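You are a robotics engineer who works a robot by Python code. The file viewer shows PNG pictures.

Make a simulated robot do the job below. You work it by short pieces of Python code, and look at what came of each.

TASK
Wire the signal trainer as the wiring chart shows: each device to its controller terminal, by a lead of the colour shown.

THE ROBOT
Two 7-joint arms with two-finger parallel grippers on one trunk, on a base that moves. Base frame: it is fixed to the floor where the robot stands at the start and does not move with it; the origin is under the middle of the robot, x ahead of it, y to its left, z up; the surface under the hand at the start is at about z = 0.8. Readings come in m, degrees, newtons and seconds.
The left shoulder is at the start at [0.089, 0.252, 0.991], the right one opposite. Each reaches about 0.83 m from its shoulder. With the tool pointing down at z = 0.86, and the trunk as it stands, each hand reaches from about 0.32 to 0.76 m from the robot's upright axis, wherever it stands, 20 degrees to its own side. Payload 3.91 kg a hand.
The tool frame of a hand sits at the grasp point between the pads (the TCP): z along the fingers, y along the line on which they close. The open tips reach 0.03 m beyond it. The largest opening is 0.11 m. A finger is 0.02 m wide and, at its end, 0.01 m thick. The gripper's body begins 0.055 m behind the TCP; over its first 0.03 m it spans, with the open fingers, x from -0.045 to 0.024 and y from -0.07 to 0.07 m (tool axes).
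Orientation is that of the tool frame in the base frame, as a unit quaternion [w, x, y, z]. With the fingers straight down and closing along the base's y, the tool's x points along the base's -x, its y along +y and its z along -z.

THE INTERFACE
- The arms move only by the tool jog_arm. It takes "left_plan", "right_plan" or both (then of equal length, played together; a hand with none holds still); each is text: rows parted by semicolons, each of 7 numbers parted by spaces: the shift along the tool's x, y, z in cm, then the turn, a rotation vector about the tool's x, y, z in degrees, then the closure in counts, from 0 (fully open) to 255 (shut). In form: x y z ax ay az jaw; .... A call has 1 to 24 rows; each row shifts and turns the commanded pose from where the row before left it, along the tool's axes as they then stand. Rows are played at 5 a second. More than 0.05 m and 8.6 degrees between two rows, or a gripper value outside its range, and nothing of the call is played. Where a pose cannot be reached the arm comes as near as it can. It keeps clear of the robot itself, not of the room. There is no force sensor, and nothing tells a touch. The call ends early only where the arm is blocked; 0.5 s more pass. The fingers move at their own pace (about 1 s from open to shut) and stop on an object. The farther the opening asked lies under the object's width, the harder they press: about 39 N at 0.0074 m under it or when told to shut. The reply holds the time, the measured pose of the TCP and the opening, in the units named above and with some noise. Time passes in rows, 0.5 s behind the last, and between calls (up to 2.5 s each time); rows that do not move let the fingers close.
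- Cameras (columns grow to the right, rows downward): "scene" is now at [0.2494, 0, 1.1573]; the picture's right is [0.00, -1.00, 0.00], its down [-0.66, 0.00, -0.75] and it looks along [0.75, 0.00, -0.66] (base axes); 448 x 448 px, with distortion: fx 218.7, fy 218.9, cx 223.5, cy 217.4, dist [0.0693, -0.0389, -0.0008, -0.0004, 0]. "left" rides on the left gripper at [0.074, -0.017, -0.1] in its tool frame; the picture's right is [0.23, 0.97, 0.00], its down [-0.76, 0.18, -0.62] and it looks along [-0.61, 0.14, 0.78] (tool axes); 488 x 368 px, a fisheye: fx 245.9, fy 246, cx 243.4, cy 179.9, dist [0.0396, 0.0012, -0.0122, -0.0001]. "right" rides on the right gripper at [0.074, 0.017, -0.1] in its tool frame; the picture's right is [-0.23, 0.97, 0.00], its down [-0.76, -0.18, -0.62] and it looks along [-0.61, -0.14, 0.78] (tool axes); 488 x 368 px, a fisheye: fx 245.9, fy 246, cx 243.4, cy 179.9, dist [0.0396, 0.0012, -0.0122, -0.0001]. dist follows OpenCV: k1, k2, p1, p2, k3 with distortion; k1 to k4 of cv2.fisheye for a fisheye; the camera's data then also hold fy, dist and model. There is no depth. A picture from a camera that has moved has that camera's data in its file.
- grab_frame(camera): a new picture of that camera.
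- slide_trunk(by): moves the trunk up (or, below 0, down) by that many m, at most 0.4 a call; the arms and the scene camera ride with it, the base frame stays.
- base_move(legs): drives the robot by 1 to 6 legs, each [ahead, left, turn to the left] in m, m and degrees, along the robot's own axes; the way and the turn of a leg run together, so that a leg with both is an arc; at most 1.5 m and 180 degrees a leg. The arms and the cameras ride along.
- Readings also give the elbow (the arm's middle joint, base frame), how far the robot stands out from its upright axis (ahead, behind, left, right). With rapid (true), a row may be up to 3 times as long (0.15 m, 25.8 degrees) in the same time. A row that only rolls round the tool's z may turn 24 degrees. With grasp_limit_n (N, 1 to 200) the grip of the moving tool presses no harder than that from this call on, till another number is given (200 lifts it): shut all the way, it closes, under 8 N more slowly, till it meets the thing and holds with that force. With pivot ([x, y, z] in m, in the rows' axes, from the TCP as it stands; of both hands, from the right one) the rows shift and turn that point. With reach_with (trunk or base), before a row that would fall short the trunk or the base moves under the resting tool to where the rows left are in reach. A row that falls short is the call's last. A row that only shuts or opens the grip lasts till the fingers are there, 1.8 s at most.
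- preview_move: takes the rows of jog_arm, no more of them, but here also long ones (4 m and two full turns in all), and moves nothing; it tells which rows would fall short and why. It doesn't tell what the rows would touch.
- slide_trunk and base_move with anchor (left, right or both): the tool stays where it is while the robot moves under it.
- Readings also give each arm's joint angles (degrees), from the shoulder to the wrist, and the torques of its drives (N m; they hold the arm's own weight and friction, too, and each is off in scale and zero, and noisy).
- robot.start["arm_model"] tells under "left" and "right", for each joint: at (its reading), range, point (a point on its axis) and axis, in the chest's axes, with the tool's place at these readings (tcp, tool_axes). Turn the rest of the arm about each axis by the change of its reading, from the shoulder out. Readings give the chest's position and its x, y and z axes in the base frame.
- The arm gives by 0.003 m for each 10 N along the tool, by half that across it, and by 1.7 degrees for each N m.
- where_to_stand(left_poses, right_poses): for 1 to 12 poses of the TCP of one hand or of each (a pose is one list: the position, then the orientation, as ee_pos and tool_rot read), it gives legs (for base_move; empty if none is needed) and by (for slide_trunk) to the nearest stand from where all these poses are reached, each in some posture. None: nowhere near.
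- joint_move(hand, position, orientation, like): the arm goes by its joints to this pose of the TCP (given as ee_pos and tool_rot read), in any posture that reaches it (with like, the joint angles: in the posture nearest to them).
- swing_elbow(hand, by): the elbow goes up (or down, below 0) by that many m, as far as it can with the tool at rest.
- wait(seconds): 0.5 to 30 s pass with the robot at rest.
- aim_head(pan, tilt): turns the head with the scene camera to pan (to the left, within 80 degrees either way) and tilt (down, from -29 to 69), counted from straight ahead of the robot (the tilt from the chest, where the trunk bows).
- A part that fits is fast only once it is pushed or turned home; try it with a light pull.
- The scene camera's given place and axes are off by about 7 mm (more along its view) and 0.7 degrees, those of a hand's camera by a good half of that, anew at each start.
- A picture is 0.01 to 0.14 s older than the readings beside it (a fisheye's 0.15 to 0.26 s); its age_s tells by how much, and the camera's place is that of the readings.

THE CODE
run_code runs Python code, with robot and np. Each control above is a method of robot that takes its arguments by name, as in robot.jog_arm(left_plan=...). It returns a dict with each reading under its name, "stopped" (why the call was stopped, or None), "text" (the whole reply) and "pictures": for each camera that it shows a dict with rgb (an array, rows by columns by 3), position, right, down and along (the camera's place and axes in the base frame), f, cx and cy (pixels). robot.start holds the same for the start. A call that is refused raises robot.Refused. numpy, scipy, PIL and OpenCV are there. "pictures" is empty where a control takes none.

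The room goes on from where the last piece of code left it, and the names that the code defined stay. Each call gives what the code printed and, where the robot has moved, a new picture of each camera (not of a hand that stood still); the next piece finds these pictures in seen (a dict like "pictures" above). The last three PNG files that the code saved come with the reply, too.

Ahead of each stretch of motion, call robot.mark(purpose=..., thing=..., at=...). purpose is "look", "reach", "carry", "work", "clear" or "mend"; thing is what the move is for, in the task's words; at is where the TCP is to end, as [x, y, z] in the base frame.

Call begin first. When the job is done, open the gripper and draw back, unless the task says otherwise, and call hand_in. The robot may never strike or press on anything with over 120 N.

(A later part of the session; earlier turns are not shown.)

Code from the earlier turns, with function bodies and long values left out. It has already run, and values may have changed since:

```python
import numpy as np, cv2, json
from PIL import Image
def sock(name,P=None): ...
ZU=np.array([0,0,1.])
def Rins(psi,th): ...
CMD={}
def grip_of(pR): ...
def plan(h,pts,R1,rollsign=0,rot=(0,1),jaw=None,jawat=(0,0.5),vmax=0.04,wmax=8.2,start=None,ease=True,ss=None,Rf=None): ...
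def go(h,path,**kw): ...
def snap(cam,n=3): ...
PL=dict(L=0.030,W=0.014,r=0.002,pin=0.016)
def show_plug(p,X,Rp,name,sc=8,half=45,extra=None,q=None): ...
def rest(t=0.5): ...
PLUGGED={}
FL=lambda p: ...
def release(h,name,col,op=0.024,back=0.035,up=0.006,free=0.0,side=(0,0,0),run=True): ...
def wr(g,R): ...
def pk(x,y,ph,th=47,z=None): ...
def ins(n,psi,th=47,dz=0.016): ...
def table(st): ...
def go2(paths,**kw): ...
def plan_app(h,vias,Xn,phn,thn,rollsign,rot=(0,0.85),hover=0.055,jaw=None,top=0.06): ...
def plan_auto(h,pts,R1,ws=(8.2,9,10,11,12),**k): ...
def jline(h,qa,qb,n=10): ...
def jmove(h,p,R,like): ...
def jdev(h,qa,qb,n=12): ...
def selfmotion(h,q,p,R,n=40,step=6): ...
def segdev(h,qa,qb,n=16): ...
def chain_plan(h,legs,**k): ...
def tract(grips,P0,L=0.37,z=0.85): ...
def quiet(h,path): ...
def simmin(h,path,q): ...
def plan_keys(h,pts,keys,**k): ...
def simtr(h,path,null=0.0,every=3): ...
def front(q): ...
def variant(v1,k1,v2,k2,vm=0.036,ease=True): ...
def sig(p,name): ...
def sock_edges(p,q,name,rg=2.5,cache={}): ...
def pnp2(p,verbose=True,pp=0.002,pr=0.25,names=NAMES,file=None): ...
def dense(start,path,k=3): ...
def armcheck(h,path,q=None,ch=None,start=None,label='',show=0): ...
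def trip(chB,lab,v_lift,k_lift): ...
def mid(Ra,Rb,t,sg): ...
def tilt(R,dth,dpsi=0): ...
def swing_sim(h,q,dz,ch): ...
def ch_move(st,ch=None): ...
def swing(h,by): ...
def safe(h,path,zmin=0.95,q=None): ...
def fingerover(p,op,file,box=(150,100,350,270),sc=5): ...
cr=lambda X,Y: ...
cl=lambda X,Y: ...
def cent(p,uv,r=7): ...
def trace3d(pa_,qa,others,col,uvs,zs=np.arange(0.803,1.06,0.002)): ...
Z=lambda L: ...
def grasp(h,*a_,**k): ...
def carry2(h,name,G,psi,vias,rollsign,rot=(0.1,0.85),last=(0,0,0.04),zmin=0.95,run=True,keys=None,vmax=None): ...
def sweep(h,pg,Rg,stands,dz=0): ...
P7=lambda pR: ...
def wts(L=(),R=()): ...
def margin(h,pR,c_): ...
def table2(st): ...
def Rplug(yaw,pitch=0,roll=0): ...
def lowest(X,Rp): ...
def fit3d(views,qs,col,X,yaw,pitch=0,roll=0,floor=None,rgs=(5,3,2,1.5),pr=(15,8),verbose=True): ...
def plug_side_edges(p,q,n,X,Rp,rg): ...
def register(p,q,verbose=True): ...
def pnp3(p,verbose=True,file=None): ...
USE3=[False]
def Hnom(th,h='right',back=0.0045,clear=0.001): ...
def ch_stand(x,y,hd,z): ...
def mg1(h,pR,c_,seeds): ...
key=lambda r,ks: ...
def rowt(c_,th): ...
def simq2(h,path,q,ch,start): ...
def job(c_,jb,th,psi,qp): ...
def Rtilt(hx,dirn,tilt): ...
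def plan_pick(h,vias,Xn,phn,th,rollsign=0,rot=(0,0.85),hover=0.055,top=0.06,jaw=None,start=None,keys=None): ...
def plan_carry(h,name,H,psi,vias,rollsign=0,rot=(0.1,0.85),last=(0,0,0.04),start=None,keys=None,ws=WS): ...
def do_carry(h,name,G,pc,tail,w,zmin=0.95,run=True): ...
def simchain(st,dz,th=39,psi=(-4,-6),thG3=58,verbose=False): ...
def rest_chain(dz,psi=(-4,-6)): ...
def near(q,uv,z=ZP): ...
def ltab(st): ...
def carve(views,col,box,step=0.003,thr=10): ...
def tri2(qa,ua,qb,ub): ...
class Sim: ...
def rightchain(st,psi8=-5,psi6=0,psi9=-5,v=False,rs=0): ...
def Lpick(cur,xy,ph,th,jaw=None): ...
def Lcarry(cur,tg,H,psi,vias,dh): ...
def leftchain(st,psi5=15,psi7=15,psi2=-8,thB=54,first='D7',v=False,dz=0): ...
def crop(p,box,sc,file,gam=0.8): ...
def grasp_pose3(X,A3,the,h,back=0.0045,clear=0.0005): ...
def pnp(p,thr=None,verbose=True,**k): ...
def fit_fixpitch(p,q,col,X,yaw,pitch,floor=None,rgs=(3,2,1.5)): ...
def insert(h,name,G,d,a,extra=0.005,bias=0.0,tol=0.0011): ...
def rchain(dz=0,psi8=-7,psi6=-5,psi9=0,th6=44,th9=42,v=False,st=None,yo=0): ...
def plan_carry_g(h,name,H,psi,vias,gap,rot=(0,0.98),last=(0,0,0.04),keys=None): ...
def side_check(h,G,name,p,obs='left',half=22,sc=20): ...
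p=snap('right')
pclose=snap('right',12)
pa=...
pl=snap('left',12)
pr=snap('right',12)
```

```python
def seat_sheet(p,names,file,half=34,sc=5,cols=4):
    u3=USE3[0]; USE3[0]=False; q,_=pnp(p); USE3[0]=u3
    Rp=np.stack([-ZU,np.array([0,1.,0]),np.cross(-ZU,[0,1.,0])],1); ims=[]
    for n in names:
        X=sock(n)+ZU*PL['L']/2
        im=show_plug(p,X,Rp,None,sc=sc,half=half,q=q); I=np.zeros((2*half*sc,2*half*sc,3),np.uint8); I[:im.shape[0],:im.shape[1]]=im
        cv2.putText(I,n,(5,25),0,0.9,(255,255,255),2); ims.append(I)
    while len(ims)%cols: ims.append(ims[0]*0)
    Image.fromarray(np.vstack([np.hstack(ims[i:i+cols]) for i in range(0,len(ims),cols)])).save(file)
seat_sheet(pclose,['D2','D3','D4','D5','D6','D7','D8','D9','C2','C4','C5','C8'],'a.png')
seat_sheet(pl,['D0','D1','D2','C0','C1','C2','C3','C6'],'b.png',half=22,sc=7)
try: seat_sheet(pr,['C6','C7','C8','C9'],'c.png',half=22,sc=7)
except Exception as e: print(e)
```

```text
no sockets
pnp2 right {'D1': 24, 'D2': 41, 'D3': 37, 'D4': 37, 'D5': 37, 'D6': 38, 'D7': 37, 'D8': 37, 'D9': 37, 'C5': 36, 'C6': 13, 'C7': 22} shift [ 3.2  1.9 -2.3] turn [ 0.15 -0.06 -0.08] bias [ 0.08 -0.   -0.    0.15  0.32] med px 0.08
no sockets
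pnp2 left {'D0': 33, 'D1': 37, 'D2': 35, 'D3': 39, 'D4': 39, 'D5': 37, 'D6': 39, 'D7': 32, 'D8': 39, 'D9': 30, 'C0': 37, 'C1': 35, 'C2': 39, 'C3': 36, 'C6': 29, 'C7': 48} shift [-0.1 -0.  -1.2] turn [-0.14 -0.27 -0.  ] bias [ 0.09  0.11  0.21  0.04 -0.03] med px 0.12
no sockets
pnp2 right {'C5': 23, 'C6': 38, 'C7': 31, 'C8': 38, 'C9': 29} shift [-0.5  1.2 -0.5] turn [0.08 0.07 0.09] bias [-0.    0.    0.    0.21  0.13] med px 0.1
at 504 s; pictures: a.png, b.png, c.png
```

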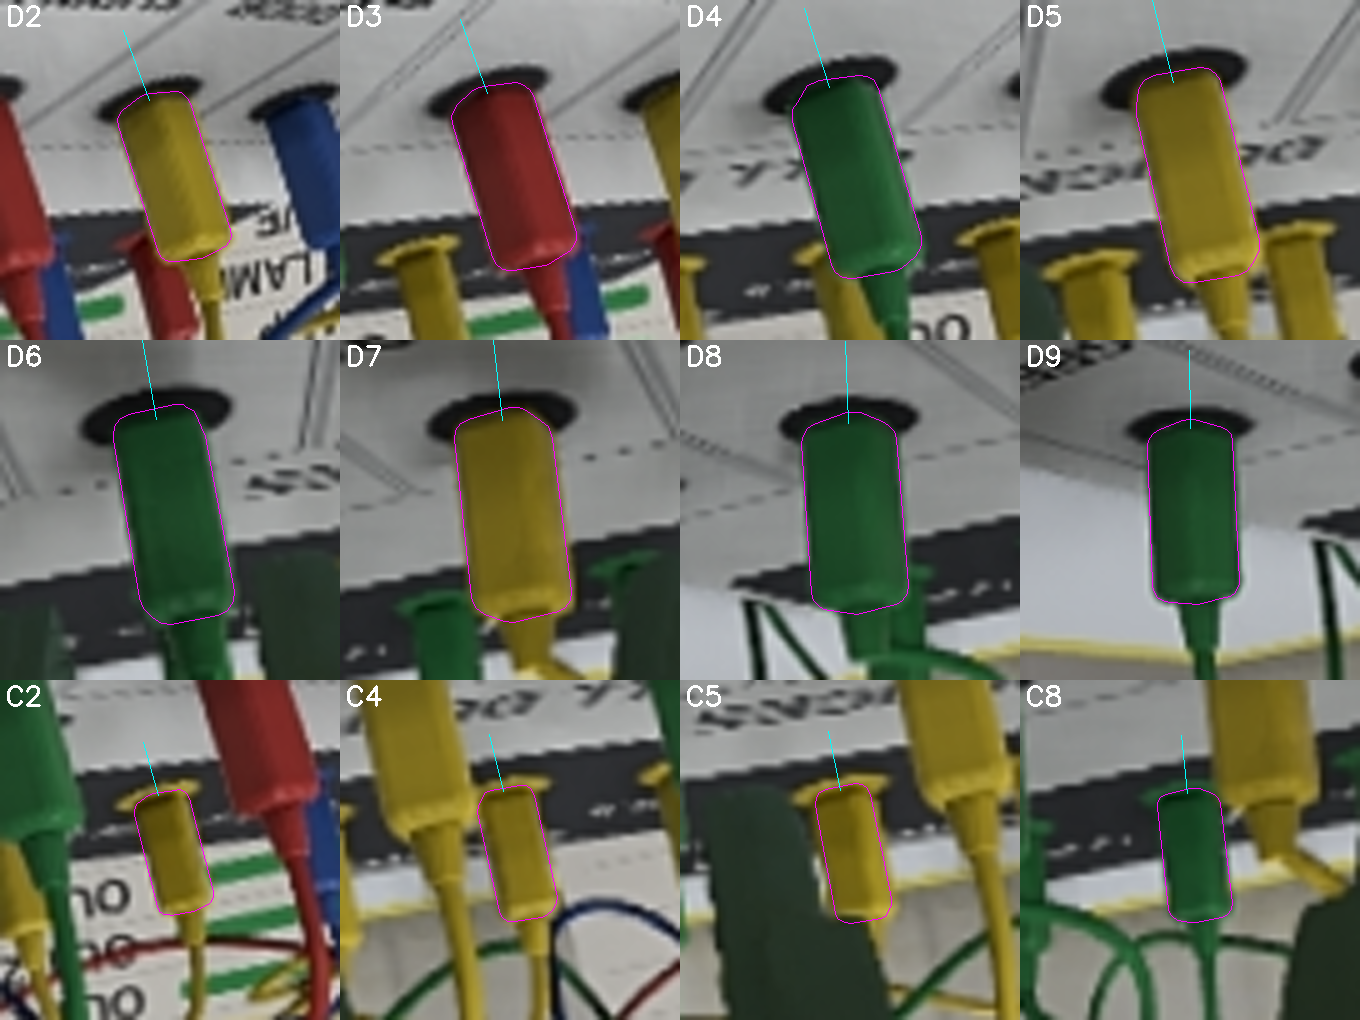

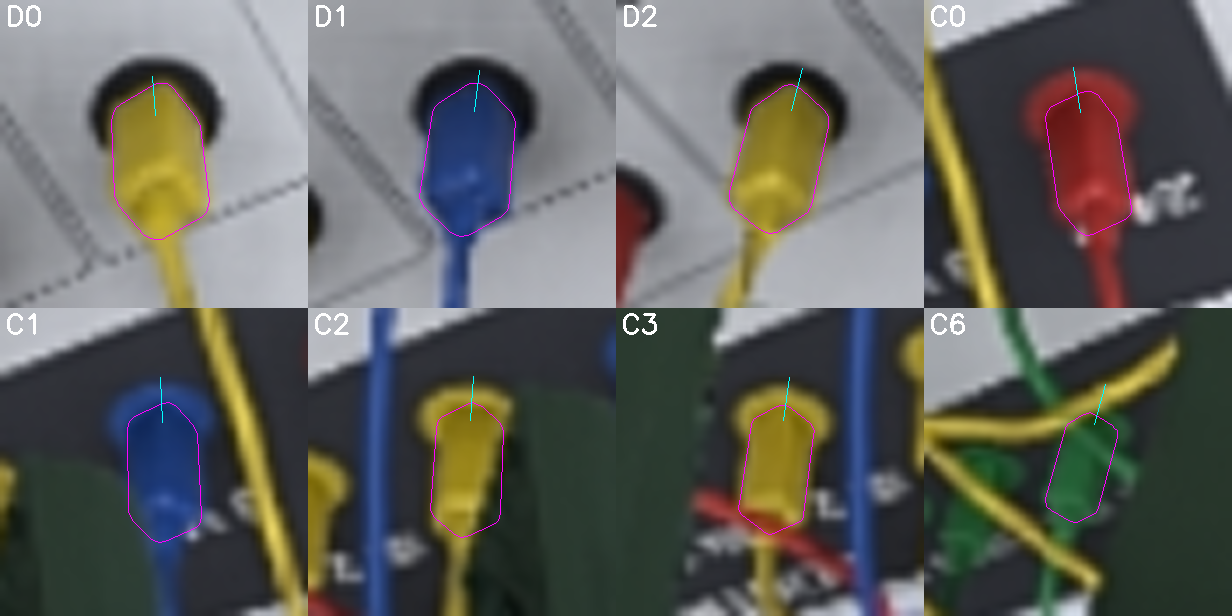

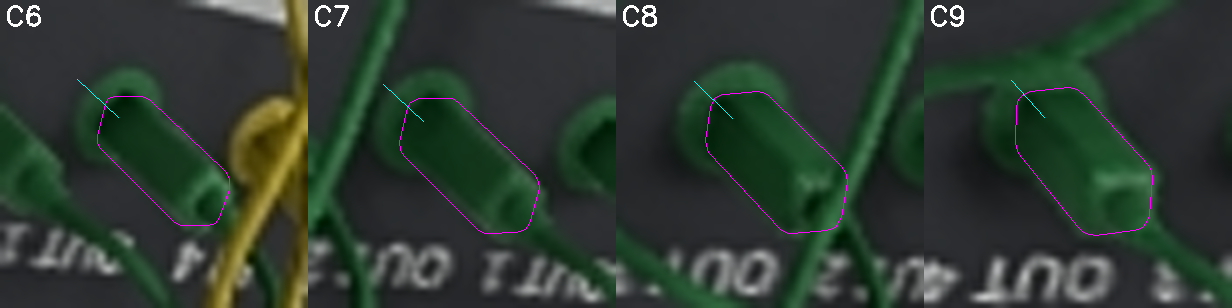

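Request:
hand_in()

```text
Handed in.
```

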